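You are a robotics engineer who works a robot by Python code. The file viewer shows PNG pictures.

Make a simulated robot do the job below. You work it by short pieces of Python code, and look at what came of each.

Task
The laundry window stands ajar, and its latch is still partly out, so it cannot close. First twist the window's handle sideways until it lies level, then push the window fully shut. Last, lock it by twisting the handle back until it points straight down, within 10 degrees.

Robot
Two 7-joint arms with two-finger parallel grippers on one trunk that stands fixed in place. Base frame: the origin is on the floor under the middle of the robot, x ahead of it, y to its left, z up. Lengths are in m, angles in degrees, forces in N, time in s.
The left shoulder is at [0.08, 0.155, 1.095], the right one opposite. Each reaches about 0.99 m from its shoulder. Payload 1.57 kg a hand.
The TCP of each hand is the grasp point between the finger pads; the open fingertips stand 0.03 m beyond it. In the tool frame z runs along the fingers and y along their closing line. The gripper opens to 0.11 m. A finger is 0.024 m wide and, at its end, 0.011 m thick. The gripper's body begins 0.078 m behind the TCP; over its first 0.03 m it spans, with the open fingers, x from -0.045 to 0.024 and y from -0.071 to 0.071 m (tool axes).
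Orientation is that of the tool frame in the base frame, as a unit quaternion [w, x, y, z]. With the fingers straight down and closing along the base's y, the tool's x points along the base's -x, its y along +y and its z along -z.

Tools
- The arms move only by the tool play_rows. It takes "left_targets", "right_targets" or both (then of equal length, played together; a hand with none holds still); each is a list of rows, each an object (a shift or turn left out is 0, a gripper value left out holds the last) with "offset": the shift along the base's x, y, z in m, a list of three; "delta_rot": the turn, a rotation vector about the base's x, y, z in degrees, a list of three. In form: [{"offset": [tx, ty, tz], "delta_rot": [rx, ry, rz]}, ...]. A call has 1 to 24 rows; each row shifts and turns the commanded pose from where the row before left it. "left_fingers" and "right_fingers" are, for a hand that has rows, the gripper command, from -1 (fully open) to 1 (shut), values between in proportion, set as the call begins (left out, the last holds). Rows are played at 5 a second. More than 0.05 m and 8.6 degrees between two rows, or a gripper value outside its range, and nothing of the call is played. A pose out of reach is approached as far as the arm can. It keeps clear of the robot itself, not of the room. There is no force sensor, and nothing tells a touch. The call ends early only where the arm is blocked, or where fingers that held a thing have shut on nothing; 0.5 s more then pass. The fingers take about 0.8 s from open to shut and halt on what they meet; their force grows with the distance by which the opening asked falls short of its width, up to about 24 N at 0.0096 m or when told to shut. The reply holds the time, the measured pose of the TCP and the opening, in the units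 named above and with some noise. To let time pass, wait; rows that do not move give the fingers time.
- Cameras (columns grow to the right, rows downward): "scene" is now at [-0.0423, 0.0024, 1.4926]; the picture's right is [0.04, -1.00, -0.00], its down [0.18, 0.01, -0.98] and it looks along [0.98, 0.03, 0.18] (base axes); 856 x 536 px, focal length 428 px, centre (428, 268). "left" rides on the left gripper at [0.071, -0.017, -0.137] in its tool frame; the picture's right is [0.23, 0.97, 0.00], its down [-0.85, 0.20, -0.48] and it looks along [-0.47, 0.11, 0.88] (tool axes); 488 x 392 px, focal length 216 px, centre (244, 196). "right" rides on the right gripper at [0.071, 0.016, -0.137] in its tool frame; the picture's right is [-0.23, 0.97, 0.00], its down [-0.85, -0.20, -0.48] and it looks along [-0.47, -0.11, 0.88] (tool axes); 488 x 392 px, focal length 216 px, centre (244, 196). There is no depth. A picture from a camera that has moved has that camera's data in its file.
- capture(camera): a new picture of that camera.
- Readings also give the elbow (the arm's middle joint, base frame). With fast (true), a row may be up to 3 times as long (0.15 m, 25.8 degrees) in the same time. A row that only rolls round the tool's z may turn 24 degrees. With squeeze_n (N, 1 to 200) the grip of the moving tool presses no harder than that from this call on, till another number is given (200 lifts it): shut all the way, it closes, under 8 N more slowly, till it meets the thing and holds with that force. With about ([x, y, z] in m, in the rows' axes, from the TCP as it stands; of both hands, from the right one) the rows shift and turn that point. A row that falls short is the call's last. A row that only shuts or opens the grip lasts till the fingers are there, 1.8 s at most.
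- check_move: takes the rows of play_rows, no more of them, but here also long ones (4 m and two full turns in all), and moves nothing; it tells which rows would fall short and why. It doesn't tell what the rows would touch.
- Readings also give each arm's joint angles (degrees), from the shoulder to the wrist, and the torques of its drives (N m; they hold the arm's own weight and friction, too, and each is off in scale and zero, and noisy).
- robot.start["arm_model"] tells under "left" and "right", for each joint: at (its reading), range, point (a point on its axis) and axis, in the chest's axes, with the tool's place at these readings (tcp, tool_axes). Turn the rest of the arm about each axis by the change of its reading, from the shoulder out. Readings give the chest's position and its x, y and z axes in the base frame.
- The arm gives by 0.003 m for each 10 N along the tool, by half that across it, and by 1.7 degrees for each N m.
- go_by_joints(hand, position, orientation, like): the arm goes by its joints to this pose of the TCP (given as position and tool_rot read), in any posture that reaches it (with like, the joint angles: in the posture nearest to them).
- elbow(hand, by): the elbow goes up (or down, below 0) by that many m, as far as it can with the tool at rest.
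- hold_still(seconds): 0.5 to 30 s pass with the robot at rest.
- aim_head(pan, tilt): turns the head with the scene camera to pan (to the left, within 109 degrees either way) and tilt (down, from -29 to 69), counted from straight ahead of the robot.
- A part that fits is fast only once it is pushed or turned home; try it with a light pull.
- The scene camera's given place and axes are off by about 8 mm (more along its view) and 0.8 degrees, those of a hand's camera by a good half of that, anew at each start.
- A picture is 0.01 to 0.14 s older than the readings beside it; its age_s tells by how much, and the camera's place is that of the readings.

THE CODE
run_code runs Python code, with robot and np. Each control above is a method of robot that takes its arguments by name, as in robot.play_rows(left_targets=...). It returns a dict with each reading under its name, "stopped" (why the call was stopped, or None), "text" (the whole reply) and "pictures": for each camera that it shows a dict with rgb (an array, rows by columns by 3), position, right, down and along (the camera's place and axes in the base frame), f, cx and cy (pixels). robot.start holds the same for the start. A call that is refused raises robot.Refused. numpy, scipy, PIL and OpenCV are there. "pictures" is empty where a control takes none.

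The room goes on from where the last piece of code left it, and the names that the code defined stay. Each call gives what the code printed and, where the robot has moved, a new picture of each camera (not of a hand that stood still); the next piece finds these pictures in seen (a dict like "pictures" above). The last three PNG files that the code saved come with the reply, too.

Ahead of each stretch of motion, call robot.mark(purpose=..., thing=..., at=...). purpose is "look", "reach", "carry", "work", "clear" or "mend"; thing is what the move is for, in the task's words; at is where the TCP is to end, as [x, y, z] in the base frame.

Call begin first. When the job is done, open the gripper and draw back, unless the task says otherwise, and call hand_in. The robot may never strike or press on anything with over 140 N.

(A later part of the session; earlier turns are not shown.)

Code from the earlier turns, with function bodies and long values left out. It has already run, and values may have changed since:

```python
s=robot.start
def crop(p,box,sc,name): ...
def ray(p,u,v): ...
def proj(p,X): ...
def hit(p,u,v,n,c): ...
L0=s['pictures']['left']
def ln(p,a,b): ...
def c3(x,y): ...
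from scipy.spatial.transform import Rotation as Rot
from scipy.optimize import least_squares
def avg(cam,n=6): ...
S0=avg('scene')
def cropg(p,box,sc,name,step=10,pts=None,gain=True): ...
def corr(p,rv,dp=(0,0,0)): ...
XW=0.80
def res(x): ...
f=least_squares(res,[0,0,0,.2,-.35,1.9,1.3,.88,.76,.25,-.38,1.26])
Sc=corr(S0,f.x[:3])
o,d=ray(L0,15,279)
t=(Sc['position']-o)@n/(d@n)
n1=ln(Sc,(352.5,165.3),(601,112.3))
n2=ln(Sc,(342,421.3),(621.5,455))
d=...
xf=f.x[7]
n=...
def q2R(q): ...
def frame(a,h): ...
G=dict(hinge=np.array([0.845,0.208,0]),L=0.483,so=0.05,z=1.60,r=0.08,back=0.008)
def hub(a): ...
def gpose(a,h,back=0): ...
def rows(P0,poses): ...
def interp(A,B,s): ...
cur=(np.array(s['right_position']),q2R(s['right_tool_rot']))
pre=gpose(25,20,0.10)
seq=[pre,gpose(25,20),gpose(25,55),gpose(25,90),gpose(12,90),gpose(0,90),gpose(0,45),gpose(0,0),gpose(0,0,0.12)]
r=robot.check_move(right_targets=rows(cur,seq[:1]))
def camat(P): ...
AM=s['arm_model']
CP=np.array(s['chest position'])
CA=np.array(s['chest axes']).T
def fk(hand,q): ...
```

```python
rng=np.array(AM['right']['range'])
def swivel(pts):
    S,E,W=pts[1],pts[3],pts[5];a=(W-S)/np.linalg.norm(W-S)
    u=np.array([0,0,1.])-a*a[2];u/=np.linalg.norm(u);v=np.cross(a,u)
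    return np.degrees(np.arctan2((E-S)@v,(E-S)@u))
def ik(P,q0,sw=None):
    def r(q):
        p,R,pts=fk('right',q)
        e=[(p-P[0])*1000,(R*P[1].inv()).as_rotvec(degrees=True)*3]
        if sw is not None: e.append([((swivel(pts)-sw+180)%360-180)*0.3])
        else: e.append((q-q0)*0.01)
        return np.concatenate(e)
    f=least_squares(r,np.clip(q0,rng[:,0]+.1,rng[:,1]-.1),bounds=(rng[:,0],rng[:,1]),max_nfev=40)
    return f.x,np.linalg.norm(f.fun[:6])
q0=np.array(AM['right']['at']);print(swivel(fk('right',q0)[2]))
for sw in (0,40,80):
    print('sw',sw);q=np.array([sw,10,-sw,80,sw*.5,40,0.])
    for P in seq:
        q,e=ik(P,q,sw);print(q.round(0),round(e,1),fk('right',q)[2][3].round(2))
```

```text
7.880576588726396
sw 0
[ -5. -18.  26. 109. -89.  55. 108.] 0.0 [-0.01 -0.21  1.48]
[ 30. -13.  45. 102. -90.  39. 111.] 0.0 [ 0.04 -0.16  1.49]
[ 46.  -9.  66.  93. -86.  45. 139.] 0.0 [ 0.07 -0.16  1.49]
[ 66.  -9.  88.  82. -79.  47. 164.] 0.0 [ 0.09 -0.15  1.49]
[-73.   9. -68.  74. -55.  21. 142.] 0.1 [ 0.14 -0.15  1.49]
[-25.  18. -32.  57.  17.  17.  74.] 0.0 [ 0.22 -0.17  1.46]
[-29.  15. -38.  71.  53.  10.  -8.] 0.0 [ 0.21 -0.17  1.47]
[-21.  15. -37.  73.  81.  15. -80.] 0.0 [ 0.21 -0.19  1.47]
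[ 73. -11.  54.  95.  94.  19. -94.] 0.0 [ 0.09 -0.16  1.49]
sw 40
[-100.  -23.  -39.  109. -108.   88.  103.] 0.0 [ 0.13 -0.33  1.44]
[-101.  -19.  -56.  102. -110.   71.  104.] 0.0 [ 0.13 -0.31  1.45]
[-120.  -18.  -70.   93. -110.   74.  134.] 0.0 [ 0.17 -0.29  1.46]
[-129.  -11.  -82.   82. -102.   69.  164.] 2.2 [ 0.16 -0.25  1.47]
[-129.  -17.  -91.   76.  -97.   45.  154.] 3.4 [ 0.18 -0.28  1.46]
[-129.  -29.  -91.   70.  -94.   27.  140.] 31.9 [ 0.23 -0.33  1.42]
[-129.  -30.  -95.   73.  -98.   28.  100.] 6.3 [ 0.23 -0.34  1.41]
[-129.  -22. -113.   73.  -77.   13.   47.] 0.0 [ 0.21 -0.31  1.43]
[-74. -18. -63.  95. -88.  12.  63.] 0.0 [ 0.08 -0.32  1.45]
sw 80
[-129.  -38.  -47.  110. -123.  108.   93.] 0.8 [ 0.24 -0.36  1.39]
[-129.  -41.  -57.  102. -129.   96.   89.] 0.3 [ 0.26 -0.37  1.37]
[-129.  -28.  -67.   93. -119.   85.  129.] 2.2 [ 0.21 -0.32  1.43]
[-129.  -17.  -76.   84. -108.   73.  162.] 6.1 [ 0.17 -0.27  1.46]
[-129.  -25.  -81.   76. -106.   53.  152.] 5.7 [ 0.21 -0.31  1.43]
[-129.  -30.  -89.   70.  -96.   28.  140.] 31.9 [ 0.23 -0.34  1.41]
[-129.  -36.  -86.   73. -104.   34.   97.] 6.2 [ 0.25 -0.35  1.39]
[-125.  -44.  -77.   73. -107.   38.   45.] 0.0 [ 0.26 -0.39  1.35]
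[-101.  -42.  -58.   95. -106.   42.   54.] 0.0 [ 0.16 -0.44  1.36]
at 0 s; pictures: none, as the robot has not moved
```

```python
for sw in (30,60,90,120):
    print('sw',sw);q=np.array([80,30,110,109,-110,80,100.])
    for P in seq:
        q,e=ik(P,q,sw);print(q.round(0),round(e,1),fk('right',q)[2][3].round(2))
    q=np.array([80,30,110,109,70,-80,-80.])
    for P in seq:
        q,e=ik(P,q,sw);print('   ',q.round(0),round(e,1),fk('right',q)[2][3].round(2))
```

```text
sw 30
[  91.   20.  147.  109. -105.   83.  104.] 0.2 [ 0.1  -0.32  1.45]
[  95.   13.  132.  102. -105.   63.  106.] 0.0 [ 0.1  -0.28  1.47]
[  69.   11.  112.   93. -104.   67.  137.] 0.0 [ 0.14 -0.26  1.47]
[  49.   10.   94.   82. -101.   68.  164.] 0.0 [ 0.15 -0.24  1.47]
[ 42.  10.  71.  74. -88.  39. 154.] 0.0 [ 0.17 -0.24  1.47]
[ 19.  18.  38.  57. -50.  22. 117.] 0.0 [ 0.23 -0.24  1.45]
[ 34.  17.  48.  71. -69.  14.  92.] 0.0 [ 0.21 -0.26  1.45]
[ 42.  17.  50.  73. -55.   7.  33.] 0.0 [ 0.2  -0.28  1.45]
[-60. -12. -57.  95. -73.   4.  54.] 0.0 [ 0.08 -0.28  1.47]
    [ 91.  20. 147. 109.  75. -83. -76.] 0.2 [ 0.1  -0.32  1.45]
    [ 95.  13. 132. 102.  75. -63. -74.] 0.0 [ 0.1  -0.28  1.47]
    [ 69.  11. 112.  93.  76. -67. -43.] 0.0 [ 0.14 -0.26  1.47]
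    [ 49.  10.  94.  82.  79. -68. -16.] 0.0 [ 0.15 -0.24  1.47]
    [ 43.  10.  71.  74.  92. -39. -26.] 0.0 [ 0.16 -0.24  1.47]
    [ 19.  18.  38.  57. 130. -22. -63.] 0.0 [ 0.23 -0.24  1.45]
    [ 34.  17.  48.  71. 111. -14. -88.] 0.0 [ 0.21 -0.26  1.45]
    [  42.   17.   50.   73.  125.   -7. -147.] 0.0 [ 0.2  -0.28  1.45]
    [-60. -12. -57.  95. -73.   4.  54.] 0.0 [ 0.08 -0.28  1.47]
sw 60
[  57.   34.  133.  109. -119.  104.   96.] 0.0 [ 0.21 -0.36  1.41]
[  61.   32.  121.  102. -120.   86.   97.] 0.0 [ 0.2  -0.36  1.41]
[  47.   31.  113.   93. -122.   88.  128.] 0.0 [ 0.23 -0.32  1.42]
[  38.   28.  108.   82. -121.   87.  156.] 0.0 [ 0.24 -0.29  1.43]
[  47.   27.  100.   74. -109.   58.  151.] 0.0 [ 0.23 -0.31  1.43]
[ 36.  30.  80.  57. -86.  36. 129.] 0.0 [ 0.26 -0.29  1.41]
[ 49.  32.  87.  71. -98.  32.  97.] 0.0 [ 0.25 -0.34  1.4 ]
[ 57.  33.  88.  73. -95.  26.  50.] 0.0 [ 0.23 -0.36  1.4 ]
[ 90.  30. 117.  95. -99.  27.  60.] 0.0 [ 0.11 -0.39  1.41]
    [  57.   34.  133.  109.   61. -104.  -84.] 0.0 [ 0.21 -0.36  1.41]
    [ 61.  32. 121. 102.  60. -86. -83.] 0.0 [ 0.2  -0.36  1.41]
    [ 47.  31. 113.  93.  58. -88. -52.] 0.0 [ 0.23 -0.32  1.42]
    [ 38.  28. 108.  82.  59. -87. -24.] 0.0 [ 0.24 -0.29  1.43]
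    [ 47.  27. 100.  74.  71. -58. -29.] 0.0 [ 0.23 -0.31  1.43]
    [ 36.  30.  80.  57.  94. -36. -51.] 0.0 [ 0.26 -0.3   1.41]
    [ 49.  32.  87.  71.  82. -32. -83.] 0.0 [ 0.25 -0.34  1.4 ]
    [  57.   33.   88.   73.   85.  -26. -130.] 0.0 [ 0.23 -0.36  1.4 ]
    [  90.   30.  117.   95.   82.  -27. -120.] 0.0 [ 0.11 -0.39  1.41]
sw 90
[  43.   43.  133.  109. -131.  115.   87.] 0.9 [ 0.28 -0.35  1.37]
[  42.   50.  127.  102. -140.  105.   81.] 0.0 [ 0.31 -0.36  1.34]
[  32.   49.  123.   93. -143.  105.  112.] 0.0 [ 0.33 -0.32  1.35]
[  26.   45.  121.   82. -144.  102.  142.] 0.0 [ 0.33 -0.28  1.37]
[  38.   43.  117.   74. -128.   74.  141.] 0.0 [ 0.3  -0.33  1.37]
[  35.   43.  106.   57. -110.   51.  126.] 0.0 [ 0.32 -0.32  1.37]
[  45.   48.  110.   71. -116.   49.   89.] 0.0 [ 0.31 -0.37  1.34]
[  53.   49.  110.   73. -112.   44.   42.] 0.0 [ 0.28 -0.4   1.32]
[  73.   48.  126.   95. -110.   50.   51.] 0.0 [ 0.19 -0.45  1.33]
    [  43.   43.  133.  110.   49. -115.  -93.] 0.9 [ 0.28 -0.35  1.37]
    [  42.   50.  127.  102.   40. -105.  -99.] 0.0 [ 0.31 -0.36  1.34]
    [  32.   49.  123.   93.   37. -105.  -68.] 0.0 [ 0.33 -0.32  1.35]
    [  26.   45.  121.   82.   36. -102.  -38.] 0.0 [ 0.33 -0.28  1.37]
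    [ 38.  43. 117.  74.  52. -74. -39.] 0.0 [ 0.3  -0.33  1.37]
    [ 35.  43. 106.  57.  70. -51. -54.] 0.0 [ 0.32 -0.32  1.37]
    [ 45.  48. 110.  71.  64. -49. -91.] 0.0 [ 0.31 -0.37  1.34]
    [  53.   49.  110.   73.   68.  -44. -138.] 0.0 [ 0.28 -0.4   1.32]
    [  73.   48.  126.   95.   70.  -50. -129.] 0.0 [ 0.19 -0.45  1.33]
sw 120
[  43.   44.  133.  110. -131.  115.   86.] 2.9 [ 0.28 -0.35  1.37]
[  27.   64.  137.  102. -162.  115.   61.] 0.5 [ 0.4  -0.32  1.27]
[  20.   61.  134.   93. -164.  113.   95.] 0.3 [ 0.4  -0.28  1.29]
[  15.   56.  132.   82. -164.  109.  128.] 0.4 [ 0.39 -0.25  1.33]
[  25.   57.  134.   74. -149.   87.  126.] 0.0 [ 0.38 -0.3   1.31]
[  27.   55.  128.   57. -131.   64.  117.] 0.0 [ 0.37 -0.3   1.32]
[  35.   62.  129.   71. -133.   65.   77.] 0.0 [ 0.37 -0.35  1.27]
[  43.   64.  129.   73. -128.   60.   30.] 0.0 [ 0.35 -0.39  1.25]
[  57.   64.  138.   95. -124.   70.   39.] 0.0 [ 0.29 -0.45  1.25]
    [  43.   44.  133.  110.   49. -115.  -94.] 2.9 [ 0.28 -0.35  1.37]
    [  27.   64.  137.  102.   18. -115. -119.] 0.5 [ 0.4  -0.32  1.27]
    [  17.   64.  137.   93.    9. -114.  -90.] 0.0 [ 0.41 -0.26  1.28]
    [  11.   59.  136.   82.    8. -110.  -58.] 0.0 [ 0.4  -0.23  1.31]
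    [ 25.  57. 134.  75.  31. -87. -54.] 0.0 [ 0.38 -0.3   1.31]
    [ 27.  55. 128.  57.  49. -64. -63.] 0.0 [ 0.37 -0.3   1.32]
    [  35.   62.  129.   71.   47.  -65. -103.] 0.0 [ 0.37 -0.35  1.27]
    [  43.   64.  129.   73.   52.  -60. -150.] 0.0 [ 0.35 -0.39  1.25]
    [  57.   64.  138.   95.   56.  -70. -141.] 0.0 [ 0.29 -0.45  1.25]
at 0 s; pictures: none, as the robot has not moved
```

```python
G['lean']=0
def gpose(a,h,back=0):
    n,t,l,R=frame(a,h); R=R*Rot.from_rotvec([-G['lean'],0,0],degrees=True)
    return hub(a)+l*G['r']-R.apply([0,0,1])*(G['back']+back),R
for lean in (0,10,15):
  for b in (0.07,0.10):
    G['lean']=lean
    seq=[gpose(25,20,b),gpose(25,20),gpose(25,43),gpose(25,66),gpose(25,90),gpose(12,90),gpose(0,90),gpose(0,60),gpose(0,30),gpose(0,0),gpose(0,0,0.12)]
    print(lean,b,robot.check_move(right_targets=rows(cur,seq))['text'])
G['lean']=0
pre=gpose(25,20,0.08)
for k in (0.75,1.0):
  P=interp(cur,pre,k)
  for sw in (60,):
    q,e=ik(P,np.array([57,34,133,109,-119,104,96.]),sw);print(k,q,e)
    for u in np.linspace(0,1,11):
        p,R,pts=fk('right',q0+(q-q0)*u);print(p,R.apply([0,0,1]),pts[3],pts[5])
```

```text
0 0.07 right hand would fall short: row 3, 7, 8, 10 (row 3: the arm would meet the other arm; short by 0.025 m and 18.0 degrees; another posture of the arm reaches the last pose)
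0 0.1 right hand would fall short: row 1, 4, 7, 8, 10 (row 1: the arm would meet the other arm; short by 0.008 m and 2.0 degrees; another posture of the arm reaches the last pose)
10 0.07 right hand would fall short: row 9, 10, 11 (row 9: joint 1 at its end (1 is at the shoulder); short by 0.036 m and 25.0 degrees; another posture of the arm reaches the last pose)
10 0.1 right hand would fall short: row 9, 10, 11 (row 9: joint 1 at its end (1 is at the shoulder); short by 0.034 m and 24.0 degrees; another posture of the arm reaches the last pose)
15 0.07 right hand would fall short: row 8, 9, 10, 11 (row 8: joint 1 at its end (1 is at the shoulder); short by 0.005 m and 3.0 degrees; another posture of the arm reaches the last pose)
15 0.1 right hand would fall short: row 8, 9, 10, 11 (row 8: joint 1 at its end (1 is at the shoulder); short by 0.006 m and 4.0 degrees; another posture of the arm reaches the last pose)
0.75 [ 73.1641  41.6075 147.     104.1052 -96.5587 103.2221  74.1269] 16.13541060892667
[ 0.3103 -0.5314  1.3419] [ 0.0013  0.     -1.    ] [ 0.1173 -0.2613  1.4734] [ 0.31   -0.5313  1.5849]
[ 0.3564 -0.5064  1.3016] [-0.1513 -0.0091 -0.9885] [ 0.1397 -0.2749  1.4664] [ 0.3931 -0.5042  1.5418]
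[ 0.3963 -0.4781  1.2688] [-0.2609 -0.0703 -0.9628] [ 0.1586 -0.2883  1.4581] [ 0.4597 -0.461   1.5028]
[ 0.4322 -0.4472  1.2454] [-0.3076 -0.1694 -0.9363] [ 0.1736 -0.3019  1.4492] [ 0.5069 -0.406   1.473 ]
[ 0.4652 -0.4138  1.2333] [-0.2793 -0.2839 -0.9173] [ 0.1847 -0.3159  1.4398] [ 0.5331 -0.3447  1.4562]
[ 0.4952 -0.378   1.2343] [-0.1746 -0.3882 -0.9049] [ 0.1916 -0.3306  1.4302] [ 0.5376 -0.2836  1.4542]
[ 0.5203 -0.3406  1.2508] [-0.0028 -0.4596 -0.8881] [ 0.1946 -0.3464  1.4204] [ 0.5209 -0.2288  1.4666]
[ 0.5368 -0.3038  1.2844] [ 0.2163 -0.4844 -0.8477] [ 0.1935 -0.3635  1.41  ] [ 0.4842 -0.186   1.4904]
[ 0.54   -0.2714  1.3356] [ 0.4548 -0.4617 -0.7616] [ 0.1886 -0.3818  1.3988] [ 0.4295 -0.1591  1.5206]
[ 0.5243 -0.2481  1.4021] [ 0.6795 -0.4041 -0.6123] [ 0.1801 -0.4014  1.3862] [ 0.3592 -0.1498  1.5508]
[ 0.4846 -0.2392  1.4782] [ 0.8557 -0.335  -0.3943] [ 0.1681 -0.4217  1.3716] [ 0.2767 -0.1576  1.574 ]
1.0 [  58.5726   33.4526  131.1813  108.1572 -119.3941   99.8807   96.0374] 3.3980084741915667e-13
[ 0.3103 -0.5314  1.3419] [ 0.0013  0.     -1.    ] [ 0.1173 -0.2613  1.4734] [ 0.31   -0.5313  1.5849]
[ 0.348  -0.5116  1.3068] [-0.1716 -0.0494 -0.9839] [ 0.1369 -0.2703  1.4683] [ 0.3897 -0.4995  1.5459]
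[ 0.3847 -0.4904  1.281 ] [-0.2899 -0.1625 -0.9432] [ 0.1542 -0.2785  1.4625] [ 0.4551 -0.4508  1.5102]
[ 0.4231 -0.4667  1.2651] [-0.3281 -0.3184 -0.8894] [ 0.1692 -0.2862  1.4564] [ 0.5028 -0.3892  1.4812]
[ 0.4641 -0.4379  1.2598] [-0.2731 -0.486  -0.8302] [ 0.1816 -0.2938  1.4502] [ 0.5305 -0.3197  1.4615]
[ 0.5063 -0.4014  1.2664] [-0.1277 -0.6298 -0.7662] [ 0.1915 -0.3017  1.444 ] [ 0.5373 -0.2482  1.4525]
[ 0.545  -0.3555  1.287 ] [ 0.0885 -0.719  -0.6893] [ 0.1989 -0.3103  1.4377] [ 0.5235 -0.1806  1.4544]
[ 0.5738 -0.3012  1.3236] [ 0.342  -0.7348 -0.5858] [ 0.2038 -0.32    1.4313] [ 0.4907 -0.1226  1.4658]
[ 0.5848 -0.243   1.377 ] [ 0.5905 -0.6762 -0.4405] [ 0.2065 -0.3311  1.4246] [ 0.4413 -0.0786  1.484 ]
[ 0.571  -0.1883  1.4459] [ 0.7909 -0.5611 -0.2443] [ 0.2071 -0.3438  1.4172] [ 0.3789 -0.0518  1.5051]
[ 0.5274 -0.1466  1.5248] [ 0.9063 -0.4226 -0.    ] [ 0.2061 -0.3581  1.4088] [ 0.3072 -0.0438  1.5248]
at 0 s; pictures: scene
```

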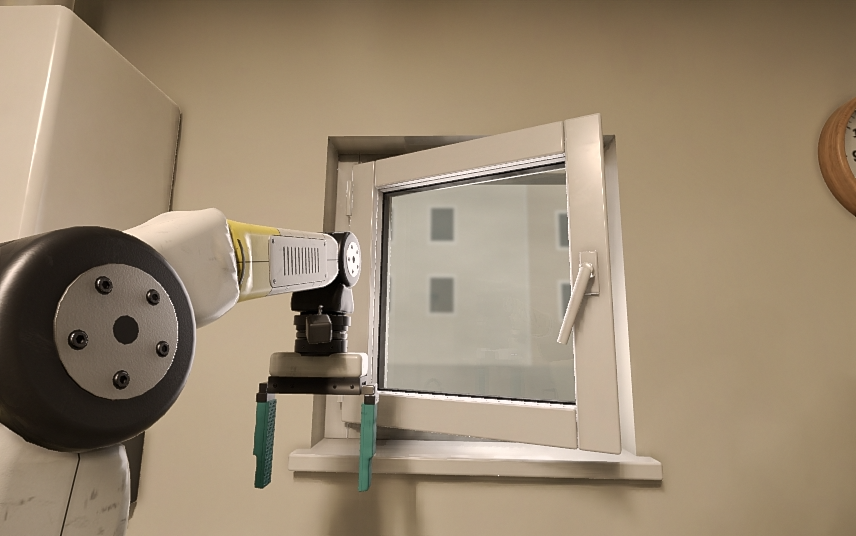

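```python
HP=np.array([[x,y,z] for x in (-.012,.012) for y in (-.068,.068) for z in (.03,-.02)]+[[x,y,z] for x in (-.045,.024) for y in (-.071,0,.071) for z in (-.078,-.12)]+[[.09,.016,-.137],[0,0,-.24]])
def sashdist(X,a=25):
    n,t,_,_=frame(a,0);d=X-G['hinge'];u=-d@t;w=d@n;z=X[:,2]
    def box(u0,u1,w0,w1,z0,z1): return np.sqrt(np.maximum(0,np.maximum(u0-u,u-u1))**2+np.maximum(0,np.maximum(w0-w,w-w1))**2+np.maximum(0,np.maximum(z0-z,z-z1))**2).min()
    return min(box(0,.52,0,.07,1.33,1.88),box(.42,.5,-.06,0,1.48,1.62))
def evalq(q):
    ps=[];c=9
    for u in np.linspace(0,1,16):
        p,R,pts=fk('right',q0+(q-q0)*u);ps.append(p);c=min(c,sashdist(p+R.apply(HP)))
    ps=np.array(ps);L=np.linalg.norm(np.diff(ps,axis=0),axis=1).sum();d=ps[-1]-ps[0];D=np.linalg.norm(d)
    return dict(clear=round(c,3),sink=round(ps[0,2]-ps[:,2].min(),3),L=round(L,3),D=round(D,3),dev=round(np.linalg.norm(np.cross(ps-ps[0],d/D),axis=1).max(),3))
for lean in (0,15,25):
  for b in (0.12,0.15):
    for pit in (0,15):
      for sw in (40,60):
        G['lean']=lean
        p,R=gpose(25,20);R=R*Rot.from_rotvec([0,-pit,0],degrees=True);P=(p-R.apply([0,0,b]),R)
        q,e=ik(P,np.array([57,34,133,109,-119,104,96.]),sw)
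        print(lean,b,pit,sw,P[0].round(2),q.round(0),round(e,1),{k:float(v) for k,v in evalq(q).items()})
```

```text
0 0.12 0 40 [ 0.49 -0.13  1.52] [  78.   24.  143.  110. -108.   93.  102.] 0.0 {'clear': 0.023, 'sink': 0.07, 'L': 0.635, 'D': 0.477, 'dev': 0.177}
0 0.12 0 60 [ 0.49 -0.13  1.52] [  54.   35.  135.  110. -120.  108.   95.] 0.0 {'clear': 0.035, 'sink': 0.082, 'L': 0.668, 'D': 0.477, 'dev': 0.197}
0 0.12 15 40 [ 0.5  -0.12  1.5 ] [  65.   25.  127.  121. -126.  102.  114.] 0.0 {'clear': 0.008, 'sink': 0.078, 'L': 0.629, 'D': 0.477, 'dev': 0.162}
0 0.12 15 60 [ 0.5  -0.12  1.5 ] [  48.   38.  123.  121. -138.  115.  102.] 0.1 {'clear': 0.01, 'sink': 0.094, 'L': 0.675, 'D': 0.477, 'dev': 0.192}
0 0.15 0 40 [ 0.46 -0.12  1.52] [  72.   26.  144.  112. -108.  100.  102.] 0.0 {'clear': 0.043, 'sink': 0.071, 'L': 0.641, 'D': 0.478, 'dev': 0.181}
0 0.15 0 60 [ 0.46 -0.12  1.52] [  49.   35.  136.  112. -120.  115.   94.] 0.0 {'clear': 0.05, 'sink': 0.079, 'L': 0.671, 'D': 0.478, 'dev': 0.197}
0 0.15 15 40 [ 0.47 -0.11  1.49] [  60.   26.  128.  124. -126.  109.  113.] 0.0 {'clear': 0.033, 'sink': 0.08, 'L': 0.63, 'D': 0.478, 'dev': 0.163}
0 0.15 15 60 [ 0.47 -0.11  1.49] [  51.   32.  125.  124. -131.  115.  108.] 0.7 {'clear': 0.033, 'sink': 0.087, 'L': 0.65, 'D': 0.478, 'dev': 0.177}
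15 0.12 0 40 [ 0.48 -0.16  1.51] [  72.   43.  147.  121. -119.   90.   94.] 4.9 {'clear': 0.033, 'sink': 0.138, 'L': 0.743, 'D': 0.446, 'dev': 0.253}
15 0.12 0 60 [ 0.48 -0.16  1.51] [  70.   44.  147.  121. -120.   92.   93.] 3.0 {'clear': 0.038, 'sink': 0.141, 'L': 0.75, 'D': 0.445, 'dev': 0.258}
15 0.12 15 40 [ 0.49 -0.15  1.48] [  97.   30.  147.  133. -133.   79.  123.] 0.1 {'clear': 0.019, 'sink': 0.122, 'L': 0.694, 'D': 0.444, 'dev': 0.206}
15 0.12 15 60 [ 0.49 -0.15  1.48] [  75.   40.  138.  133. -137.   91.  111.] 0.0 {'clear': 0.025, 'sink': 0.143, 'L': 0.735, 'D': 0.444, 'dev': 0.238}
15 0.15 0 40 [ 0.45 -0.15  1.51] [  57.   48.  147.  124. -125.  108.   89.] 13.3 {'clear': 0.051, 'sink': 0.134, 'L': 0.748, 'D': 0.443, 'dev': 0.254}
15 0.15 0 60 [ 0.45 -0.15  1.51] [  54.   49.  147.  124. -127.  110.   87.] 12.5 {'clear': 0.043, 'sink': 0.134, 'L': 0.755, 'D': 0.443, 'dev': 0.257}
15 0.15 15 40 [ 0.46 -0.14  1.47] [  88.   34.  147.  136. -132.   88.  119.] 0.4 {'clear': 0.025, 'sink': 0.137, 'L': 0.7, 'D': 0.438, 'dev': 0.218}
15 0.15 15 60 [ 0.46 -0.14  1.47] [  73.   42.  141.  136. -136.   98.  109.] 0.0 {'clear': 0.047, 'sink': 0.149, 'L': 0.73, 'D': 0.438, 'dev': 0.239}
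25 0.12 0 40 [ 0.48 -0.18  1.51] [  78.   51.  147.  127. -126.   77.   94.] 19.8 {'clear': 0.033, 'sink': 0.183, 'L': 0.82, 'D': 0.431, 'dev': 0.297}
25 0.12 0 60 [ 0.48 -0.18  1.51] [  77.   52.  147.  127. -126.   78.   93.] 19.5 {'clear': 0.03, 'sink': 0.184, 'L': 0.824, 'D': 0.431, 'dev': 0.299}
25 0.12 15 40 [ 0.49 -0.17  1.48] [ 106.   37.  147.  137. -145.   65.  129.] 0.9 {'clear': 0.004, 'sink': 0.155, 'L': 0.768, 'D': 0.425, 'dev': 0.241}
25 0.12 15 60 [ 0.49 -0.17  1.48] [  97.   41.  144.  137. -144.   69.  122.] 0.0 {'clear': 0.006, 'sink': 0.169, 'L': 0.787, 'D': 0.424, 'dev': 0.26}
25 0.15 0 40 [ 0.45 -0.18  1.5 ] [  68.   53.  147.  131. -132.   92.   93.] 37.8 {'clear': 0.037, 'sink': 0.18, 'L': 0.812, 'D': 0.426, 'dev': 0.293}
25 0.15 0 60 [ 0.45 -0.18  1.5 ] [  67.   54.  147.  131. -132.   93.   92.] 37.6 {'clear': 0.033, 'sink': 0.181, 'L': 0.816, 'D': 0.426, 'dev': 0.294}
25 0.15 15 40 [ 0.46 -0.17  1.47] [  96.   44.  147.  142. -142.   74.  120.] 2.5 {'clear': 0.03, 'sink': 0.183, 'L': 0.786, 'D': 0.413, 'dev': 0.267}
25 0.15 15 60 [ 0.46 -0.17  1.47] [  94.   45.  147.  142. -141.   75.  118.] 0.6 {'clear': 0.033, 'sink': 0.187, 'L': 0.792, 'D': 0.413, 'dev': 0.272}
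at 0 s; pictures: none, as the robot has not moved
```

```python
G['lean']=0;G['pit']=0
def gpose(a,h,back=0):
    n,t,l,R=frame(a,h); R=R*Rot.from_rotvec([-G['lean'],0,0],degrees=True)*Rot.from_rotvec([0,G['pit'],0],degrees=True)
    return hub(a)+l*G['r']-R.apply([0,0,1])*(G['back']+back),R
for lean in (0,):
  for b in (0.10,0.13,0.16):
    for pit in (10,18):
      for sw in (35,50,65):
        G['lean']=lean;G['pit']=pit
        P=gpose(25,20,b)
        q,e=ik(P,np.array([57,34,133,109,-119,104,96.]),sw)
        print(lean,b,pit,sw,P[0].round(2),q.round(0),round(e,1),{k:float(v) for k,v in evalq(q).items()})
for lean in (-5,0,5):
  for pit in (10,18):
    G['lean']=lean;G['pit']=pit
    seq=[gpose(25,20,.1),gpose(25,20),gpose(25,43),gpose(25,66),gpose(25,90),gpose(12,90),gpose(0,90),gpose(0,60),gpose(0,30),gpose(0,0),gpose(0,0,0.12)]
    r=robot.check_move(right_targets=rows(cur,seq));print(lean,pit,r['text'])
print(r.keys())
```

```text
0 0.1 10 35 [ 0.51 -0.14  1.54] [ 88.  21. 147. 100. -94.  83.  93.] 0.3 {'clear': 0.01, 'sink': 0.053, 'L': 0.623, 'D': 0.478, 'dev': 0.171}
0 0.1 10 50 [ 0.51 -0.14  1.54] [  74.   26.  141.  100. -100.   91.   92.] 0.0 {'clear': 0.013, 'sink': 0.059, 'L': 0.636, 'D': 0.478, 'dev': 0.18}
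0 0.1 10 65 [ 0.51 -0.14  1.54] [  57.   33.  136.  100. -110.  102.   88.] 0.0 {'clear': 0.026, 'sink': 0.067, 'L': 0.658, 'D': 0.478, 'dev': 0.193}
0 0.1 18 35 [ 0.51 -0.15  1.56] [ 90.  20. 147.  91. -84.  82.  83.] 0.4 {'clear': 0.014, 'sink': 0.037, 'L': 0.611, 'D': 0.48, 'dev': 0.163}
0 0.1 18 50 [ 0.51 -0.15  1.56] [ 79.  23. 142.  91. -89.  87.  84.] 0.0 {'clear': 0.018, 'sink': 0.041, 'L': 0.62, 'D': 0.48, 'dev': 0.169}
0 0.1 18 65 [ 0.51 -0.15  1.56] [ 61.  29. 137.  91. -99.  98.  83.] 0.0 {'clear': 0.017, 'sink': 0.049, 'L': 0.639, 'D': 0.48, 'dev': 0.181}
0 0.13 10 35 [ 0.48 -0.13  1.55] [ 79.  24. 147. 100. -97.  92.  92.] 0.6 {'clear': 0.032, 'sink': 0.055, 'L': 0.635, 'D': 0.479, 'dev': 0.179}
0 0.13 10 50 [ 0.48 -0.13  1.55] [  70.   27.  144.  101. -101.   97.   91.] 0.0 {'clear': 0.036, 'sink': 0.058, 'L': 0.643, 'D': 0.479, 'dev': 0.184}
0 0.13 10 65 [ 0.48 -0.13  1.55] [  53.   34.  139.  101. -111.  109.   88.] 0.0 {'clear': 0.046, 'sink': 0.065, 'L': 0.663, 'D': 0.479, 'dev': 0.195}
0 0.13 18 35 [ 0.48 -0.14  1.56] [ 80.  22. 147.  90. -88.  91.  84.] 0.9 {'clear': 0.017, 'sink': 0.037, 'L': 0.624, 'D': 0.481, 'dev': 0.171}
0 0.13 18 50 [ 0.48 -0.14  1.56] [ 77.  23. 146.  91. -90.  93.  84.] 0.0 {'clear': 0.019, 'sink': 0.039, 'L': 0.627, 'D': 0.481, 'dev': 0.174}
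0 0.13 18 65 [ 0.48 -0.14  1.56] [  58.   29.  141.   91. -100.  104.   83.] 0.0 {'clear': 0.029, 'sink': 0.045, 'L': 0.645, 'D': 0.481, 'dev': 0.184}
0 0.16 10 35 [ 0.45 -0.12  1.55] [  69.   26.  147.  101. -100.  101.   92.] 0.8 {'clear': 0.047, 'sink': 0.055, 'L': 0.646, 'D': 0.481, 'dev': 0.184}
0 0.16 10 50 [ 0.45 -0.12  1.55] [  65.   28.  145.  101. -102.  104.   91.] 0.0 {'clear': 0.05, 'sink': 0.056, 'L': 0.651, 'D': 0.481, 'dev': 0.188}
0 0.16 10 65 [ 0.45 -0.12  1.55] [  49.   34.  141.  101. -112.  115.   87.] 0.1 {'clear': 0.044, 'sink': 0.061, 'L': 0.669, 'D': 0.481, 'dev': 0.196}
0 0.16 18 35 [ 0.45 -0.13  1.57] [ 70.  24. 147.  90. -93. 100.  84.] 1.4 {'clear': 0.04, 'sink': 0.035, 'L': 0.636, 'D': 0.484, 'dev': 0.178}
0 0.16 18 50 [ 0.45 -0.13  1.57] [ 69.  25. 147.  90. -93. 101.  83.] 0.2 {'clear': 0.04, 'sink': 0.036, 'L': 0.639, 'D': 0.484, 'dev': 0.179}
0 0.16 18 65 [ 0.45 -0.13  1.57] [  54.   30.  143.   90. -102.  110.   82.] 0.0 {'clear': 0.032, 'sink': 0.04, 'L': 0.653, 'D': 0.483, 'dev': 0.187}
-5 10 every row is in reach
-5 18 every row is in reach
0 10 every row is in reach
0 18 every row is in reach
5 10 right hand would fall short: row 7, 8, 9, 10, 11 (row 7: joint 1 at its end (1 is at the shoulder); short by 0.017 m and 2.0 degrees; another posture of the arm reaches the last pose)
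5 18 every row is in reach
dict_keys(['stopped', 'text', 'every row is in reach', 'pictures'])
at 0 s; pictures: scene
```

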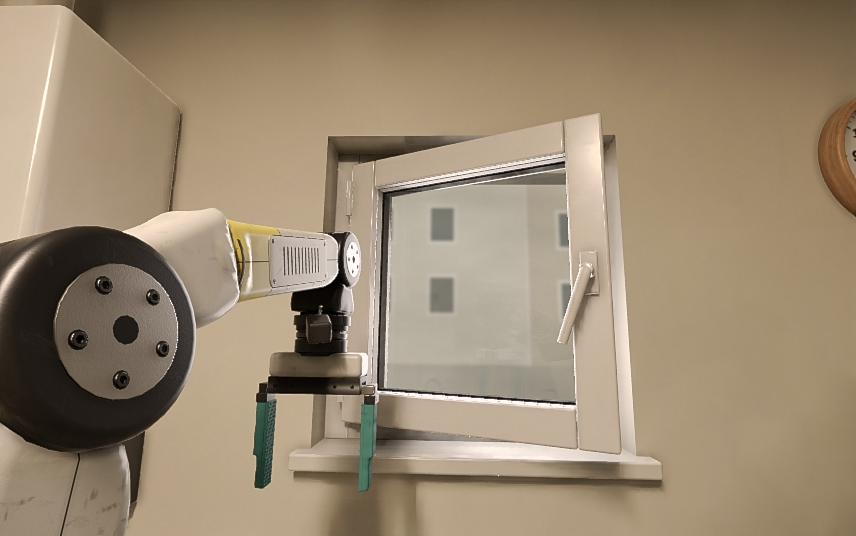

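```python
G0=dict(G)
for lean,pit in ((0,14),(0,18),(-4,16),(0,22)):
  for k in (0.97,1.0,1.03):
    C=np.array(S0['position']);G.update(lean=lean,pit=pit,hinge=(C+(G0['hinge']-C)*k)*[1,1,0],L=G0['L']*k,z=C[2]+(G0['z']-C[2])*k)
    pre=gpose(25,20,.1)
    seq=[interp(cur,pre,u) for u in (.2,.4,.6,.8,1)]+[gpose(25,h) for h in (20,38,56,74,91)]+[gpose(a,91) for a in (18,12,6,-1)]+[gpose(-1,h) for h in (75,60,45,30,15,-2)]+[gpose(0,0,0.12)]
    r=robot.check_move(right_targets=rows(cur,seq));print(lean,pit,k,r['text'])
G.update(G0);G.update(lean=0,pit=18);pre=gpose(25,20,.1)
for k in (0.5,0.6,0.7,0.8,0.9,1):
    P=interp(cur,pre,k);print(k,P[0],proj(camat(P),hub(25)),proj(camat(P),gpose(25,20)[0]),sashdist(P[0]+P[1].apply(HP)))
print(np.degrees((pre[1]*cur[1].inv()).magnitude()))
```

```text
0 14 0.97 every row is in reach
0 14 1.0 every row is in reach
0 14 1.03 every row is in reach
0 18 0.97 every row is in reach
0 18 1.0 every row is in reach
0 18 1.03 every row is in reach
-4 16 0.97 every row is in reach
-4 16 1.0 every row is in reach
-4 16 1.03 every row is in reach
0 22 0.97 every row is in reach
0 22 1.0 every row is in reach
0 22 1.03 right hand would fall short: row 20 (row 20: the arm is stretched; short by 0.023 m and 18.0 degrees; another posture of the arm reaches the last pose)
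0.5 [ 0.4117 -0.3419  1.448 ] [488.1961 336.4891] [467.3409 252.8138] 0.1437031940105096
0.6 [ 0.4312 -0.3037  1.4697] [429.9148 295.3518] [419.1637 220.6805] 0.10320904903296754
0.7 [ 0.4507 -0.2654  1.4913] [381.2277 264.9502] [375.0361 195.2273] 0.07622041913284051
0.8 [ 0.4702 -0.2272  1.5129] [337.8593 242.2525] [332.2386 175.3551] 0.06719468787326308
0.9 [ 0.4897 -0.189   1.5346] [297.4861 225.6735] [289.0883 160.7344] 0.06331799981005963
1 [ 0.5092 -0.1508  1.5562] [258.9389 214.3483] [244.718  151.4953] 0.06258414295080716
81.92248878960218
at 0 s; pictures: scene
```

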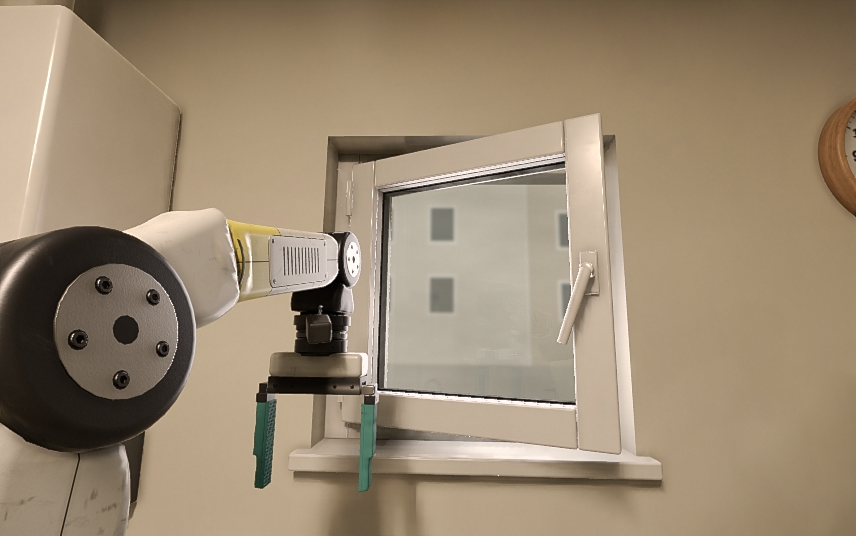

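```python
G.update(pit=15);pre=gpose(25,20,.1);start=cur
def ease(n,ramp=2):
    w=np.array([min(1,(i+1)/(ramp+1),(n-i)/(ramp+1)) for i in range(n)]);return np.cumsum(w)/w.sum()
def play(poses,**kw):
    global cur,last
    last=robot.play_rows(right_targets=rows(cur,poses),**kw);cur=poses[-1]
    m=(np.array(last['right_position']),q2R(last['right_tool_rot']))
    print('stopped',last['stopped'],'t',last['time_s'],'pos',m[0],'err',m[0]-cur[0],(m[1]*cur[1].inv()).as_rotvec(degrees=True).round(2),'open',last['right_opening'])
    print(' q',last['right_joint angles'],'tq',last['right_joint torques'],'elbow',last['right_elbow'])
    return last
robot.mark(purpose='reach',thing="the window's handle",at=[float(v) for v in gpose(25,20)[0]])
r=play([interp(start,pre,0.66*u) for u in ease(10)],right_fingers=-0.1)
R1=avg('right');S1=avg('scene');r1=r
cropg(R1,(0,0,488,392),3,'a.png',20,gain=False)
```

```text
stopped None t 3.7 pos [ 0.4395 -0.2772  1.4809] err [-0.003   0.002   0.0016] [0.06 0.08 0.36] open 0.0604
 q [26.9, -26.3, 11.8, 91.3, 1.7, 61.4, 5.9] tq [-0.08, -1.4, 0.64, -8.25, 0.12, -0.91, 0.12] elbow [-0.0409, -0.1417, 1.4713]
at 4 s; pictures: scene, right, a.png
```

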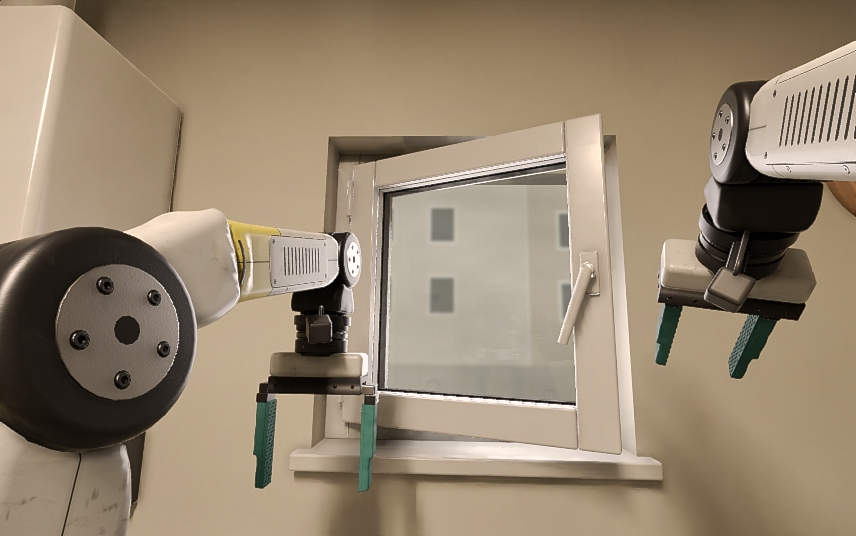

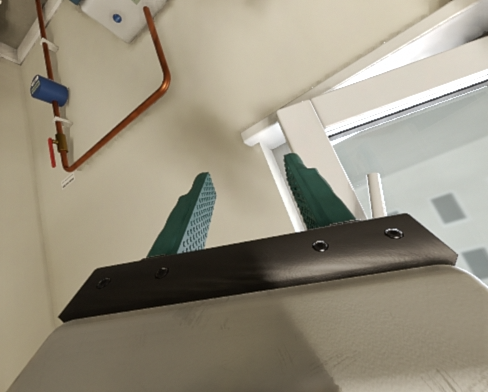

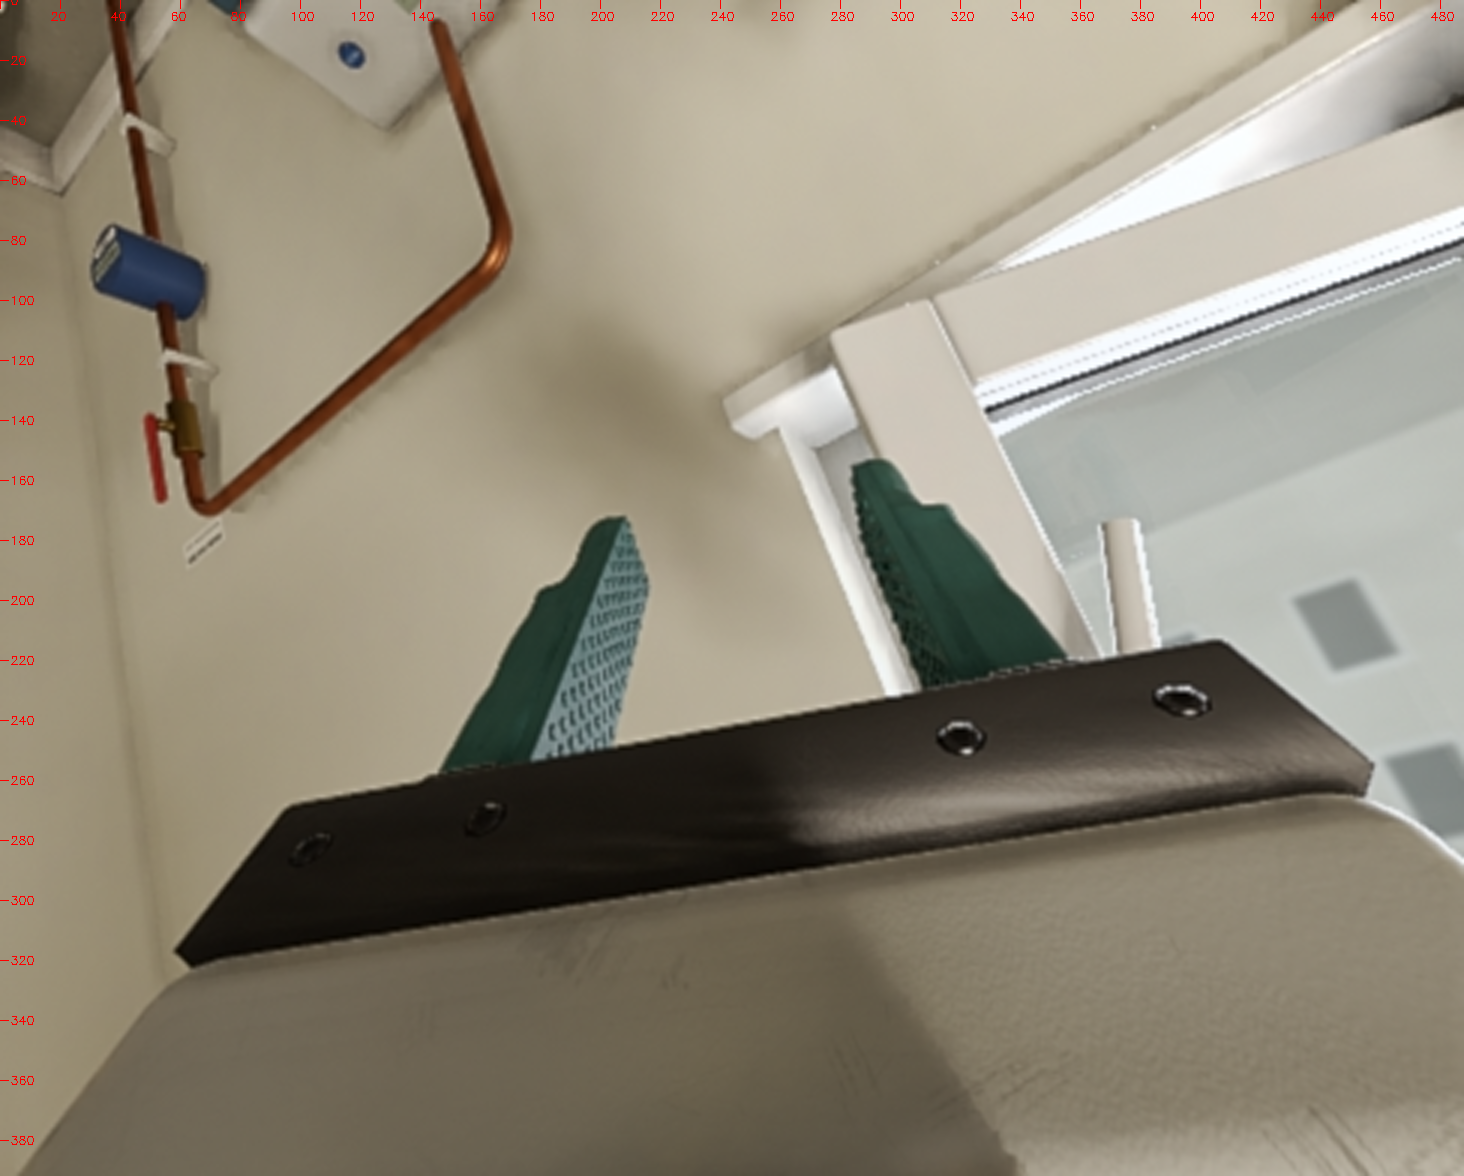

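```python
def tri(obs):
    A=np.zeros((3,3));b=np.zeros(3)
    for p,uv in obs:
        o,d=ray(p,*uv);M=np.eye(3)-np.outer(d,d);A+=M;b+=M@o
    X=np.linalg.solve(A,b);return X,[(proj(p,X)-uv).round(1) for p,uv in obs]
print('tip',tri([(Sc,(561.7,343)),(R1,(373,174))]))
print('corner',tri([(Sc,(621.5,455)),(R1,(276,111))]))
print('joint',tri([(Sc,(578,449.5)),(R1,(310.5,99))]))
print('sill',tri([(Sc,(662.5,480)),(R1,(240,133))]))
print('reveal',tri([(Sc,(636.2,456)),(R1,(259.5,142.5))]))
cropg(R1,(230,85,345,165),10,'a.png');cropg(R1,(345,160,405,230),12,'b.png');cropg(S1,(640,230,830,390),6,'c.png')
print({k:R1[k] for k in R1 if k!='rgb'},{k:S1[k] for k in S1 if k!='rgb'},r1['chest position'],r1['chest axes'])
```

```text
tip (array([ 0.6142, -0.1757,  1.488 ]), [array([1. , 3.1]), array([2.7, 2.8])])
corner (array([ 0.6171, -0.2539,  1.3353]), [array([0.1, 0.1]), array([0.1, 0. ])])
joint (array([ 0.6441, -0.2012,  1.3347]), [array([0.5, 0.5]), array([0.6, 0.2])])
sill (array([ 0.7248, -0.3589,  1.2727]), [array([-0.5, -0.2]), array([-0.3, -0. ])])
reveal (array([ 0.7602, -0.3342,  1.3004]), [array([-0.2, -0.1]), array([-0.1, -0. ])])
{'position': array([ 0.3008, -0.216 ,  1.5154]), 'right': array([0.4473, 0.8303, 0.3327]), 'down': array([ 0.0549, -0.3967,  0.9163]), 'along': array([ 0.8928, -0.3915, -0.223 ]), 'f': 216.2, 'cx': 244.0, 'cy': 196.0, 'age_s': 0.047} {'position': array([-0.0429,  0.0033,  1.4925]), 'right': array([ 0.0353, -0.9994, -0.0001]), 'down': array([ 0.1764,  0.0063, -0.9843]), 'along': array([0.9837, 0.0348, 0.1766]), 'f': 428.5, 'cx': 428.0, 'cy': 268.0, 'age_s': 0.035} [0.0821, 0.0008, 1.0941] [[1.0, 0.0, -0.0019], [0.0, 1.0, 0.0], [0.0019, 0.0, 1.0]]
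at 4 s; pictures: a.png, b.png, c.png
```

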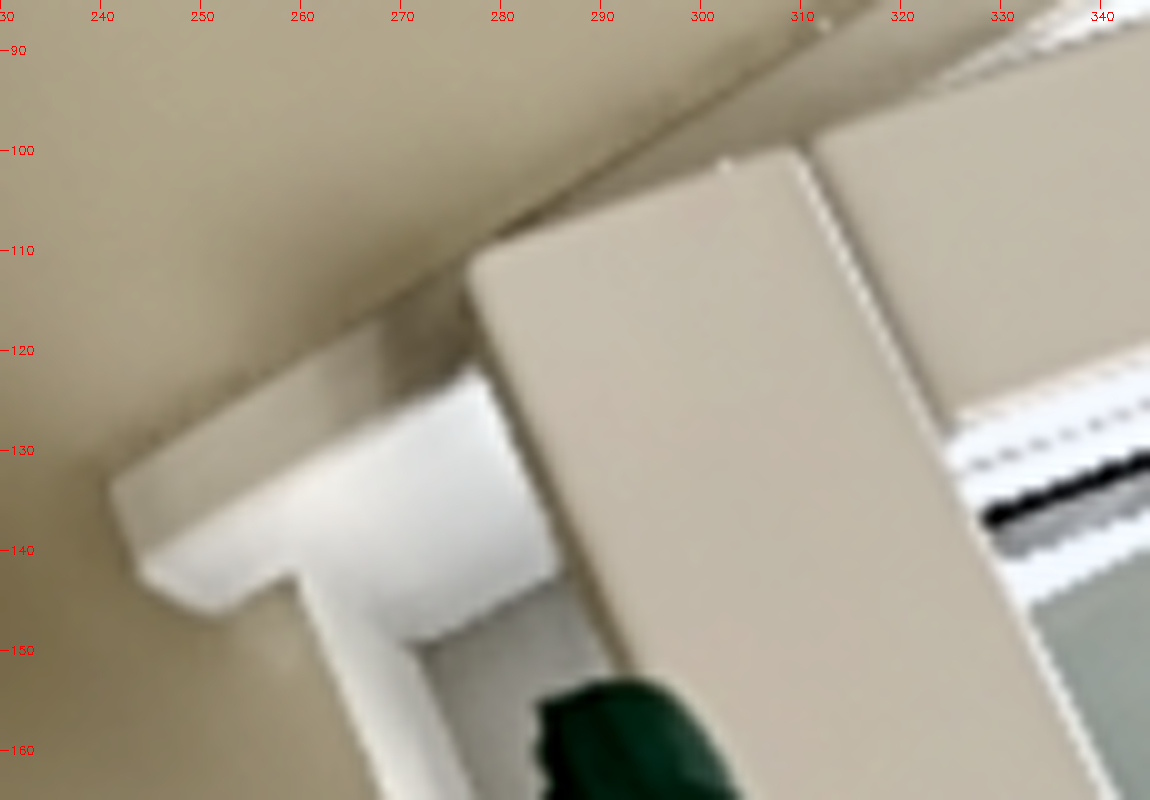

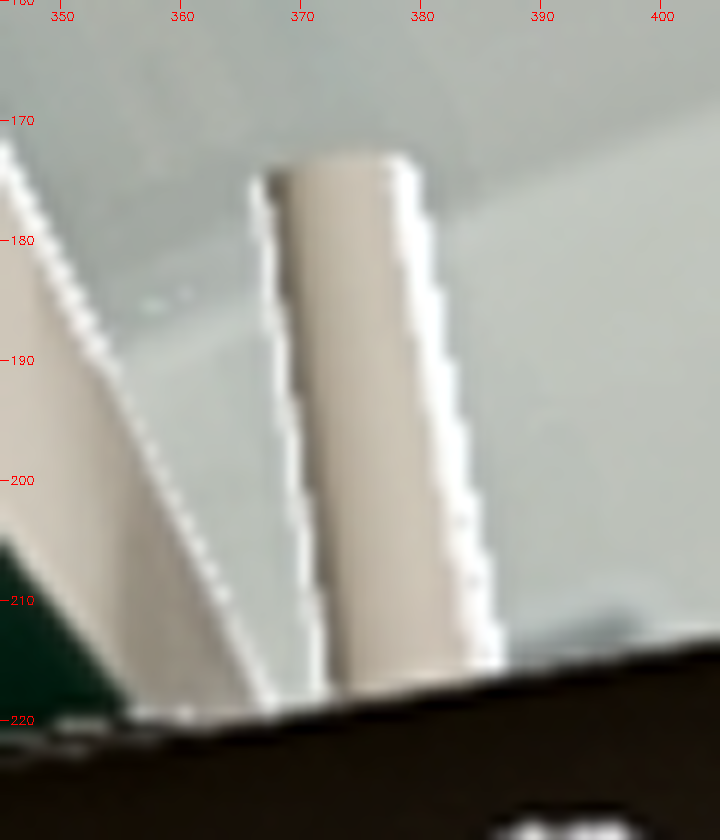

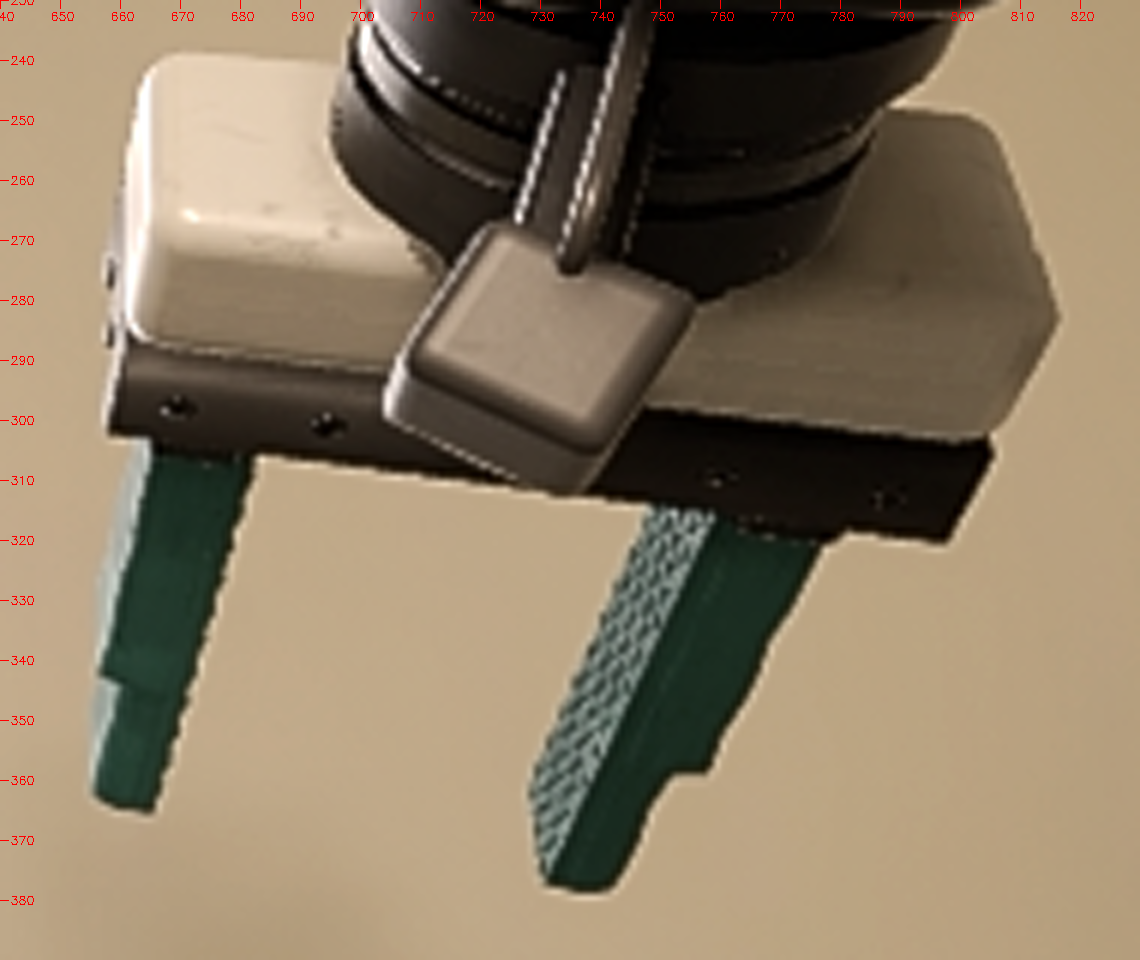

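```python
G['hinge']=np.array([0.840,0.205,0]);G['z']=1.598;G['L']=0.48
pre=gpose(25,20,.1)
seq=[interp(cur,pre,u) for u in (.33,.66,1)]+[gpose(25,h) for h in (20,38,56,74,91)]+[gpose(a,91) for a in (18,12,6,-1)]+[gpose(-1,h) for h in (75,60,45,30,15,-2)]+[gpose(0,0,0.12)]
c=robot.check_move(right_targets=rows(cur,seq));print(c['text'])
if c['every row is in reach']:
    A=cur
    r2=play([interp(A,pre,u) for u in ease(7)])
    R2=avg('right');S2=avg('scene')
    cropg(R2,(0,0,488,392),3,'a.png',20,gain=False)
```

```text
every row is in reach
at 4 s; pictures: scene
```

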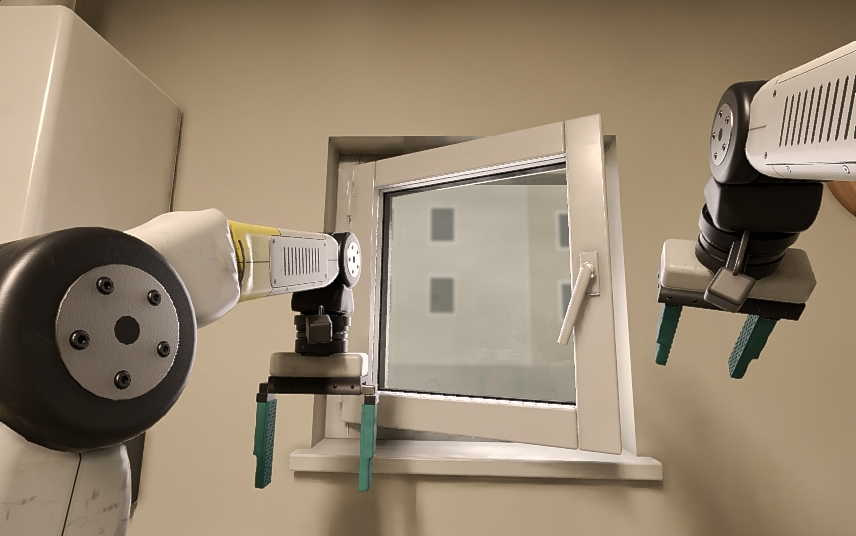

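```python
A=cur
r2=play([interp(A,pre,u) for u in ease(7)])
R2=avg('right');S2=avg('scene')
cropg(R2,(0,0,488,392),3,'a.png',20,gain=False)
```

```text
stopped None t 6.5 pos [ 0.5026 -0.1479  1.5488] err [-0.0022  0.0008 -0.0003] [ 0.16 -0.02  0.03] open 0.0604
 q [23.4, -24.7, 36.7, 95.0, -41.7, 44.2, 67.4] tq [-0.39, -1.44, -1.6, -8.47, -0.7, -0.87, 0.14] elbow [-0.0365, -0.14, 1.4721]
at 6 s; pictures: scene, right, a.png
```

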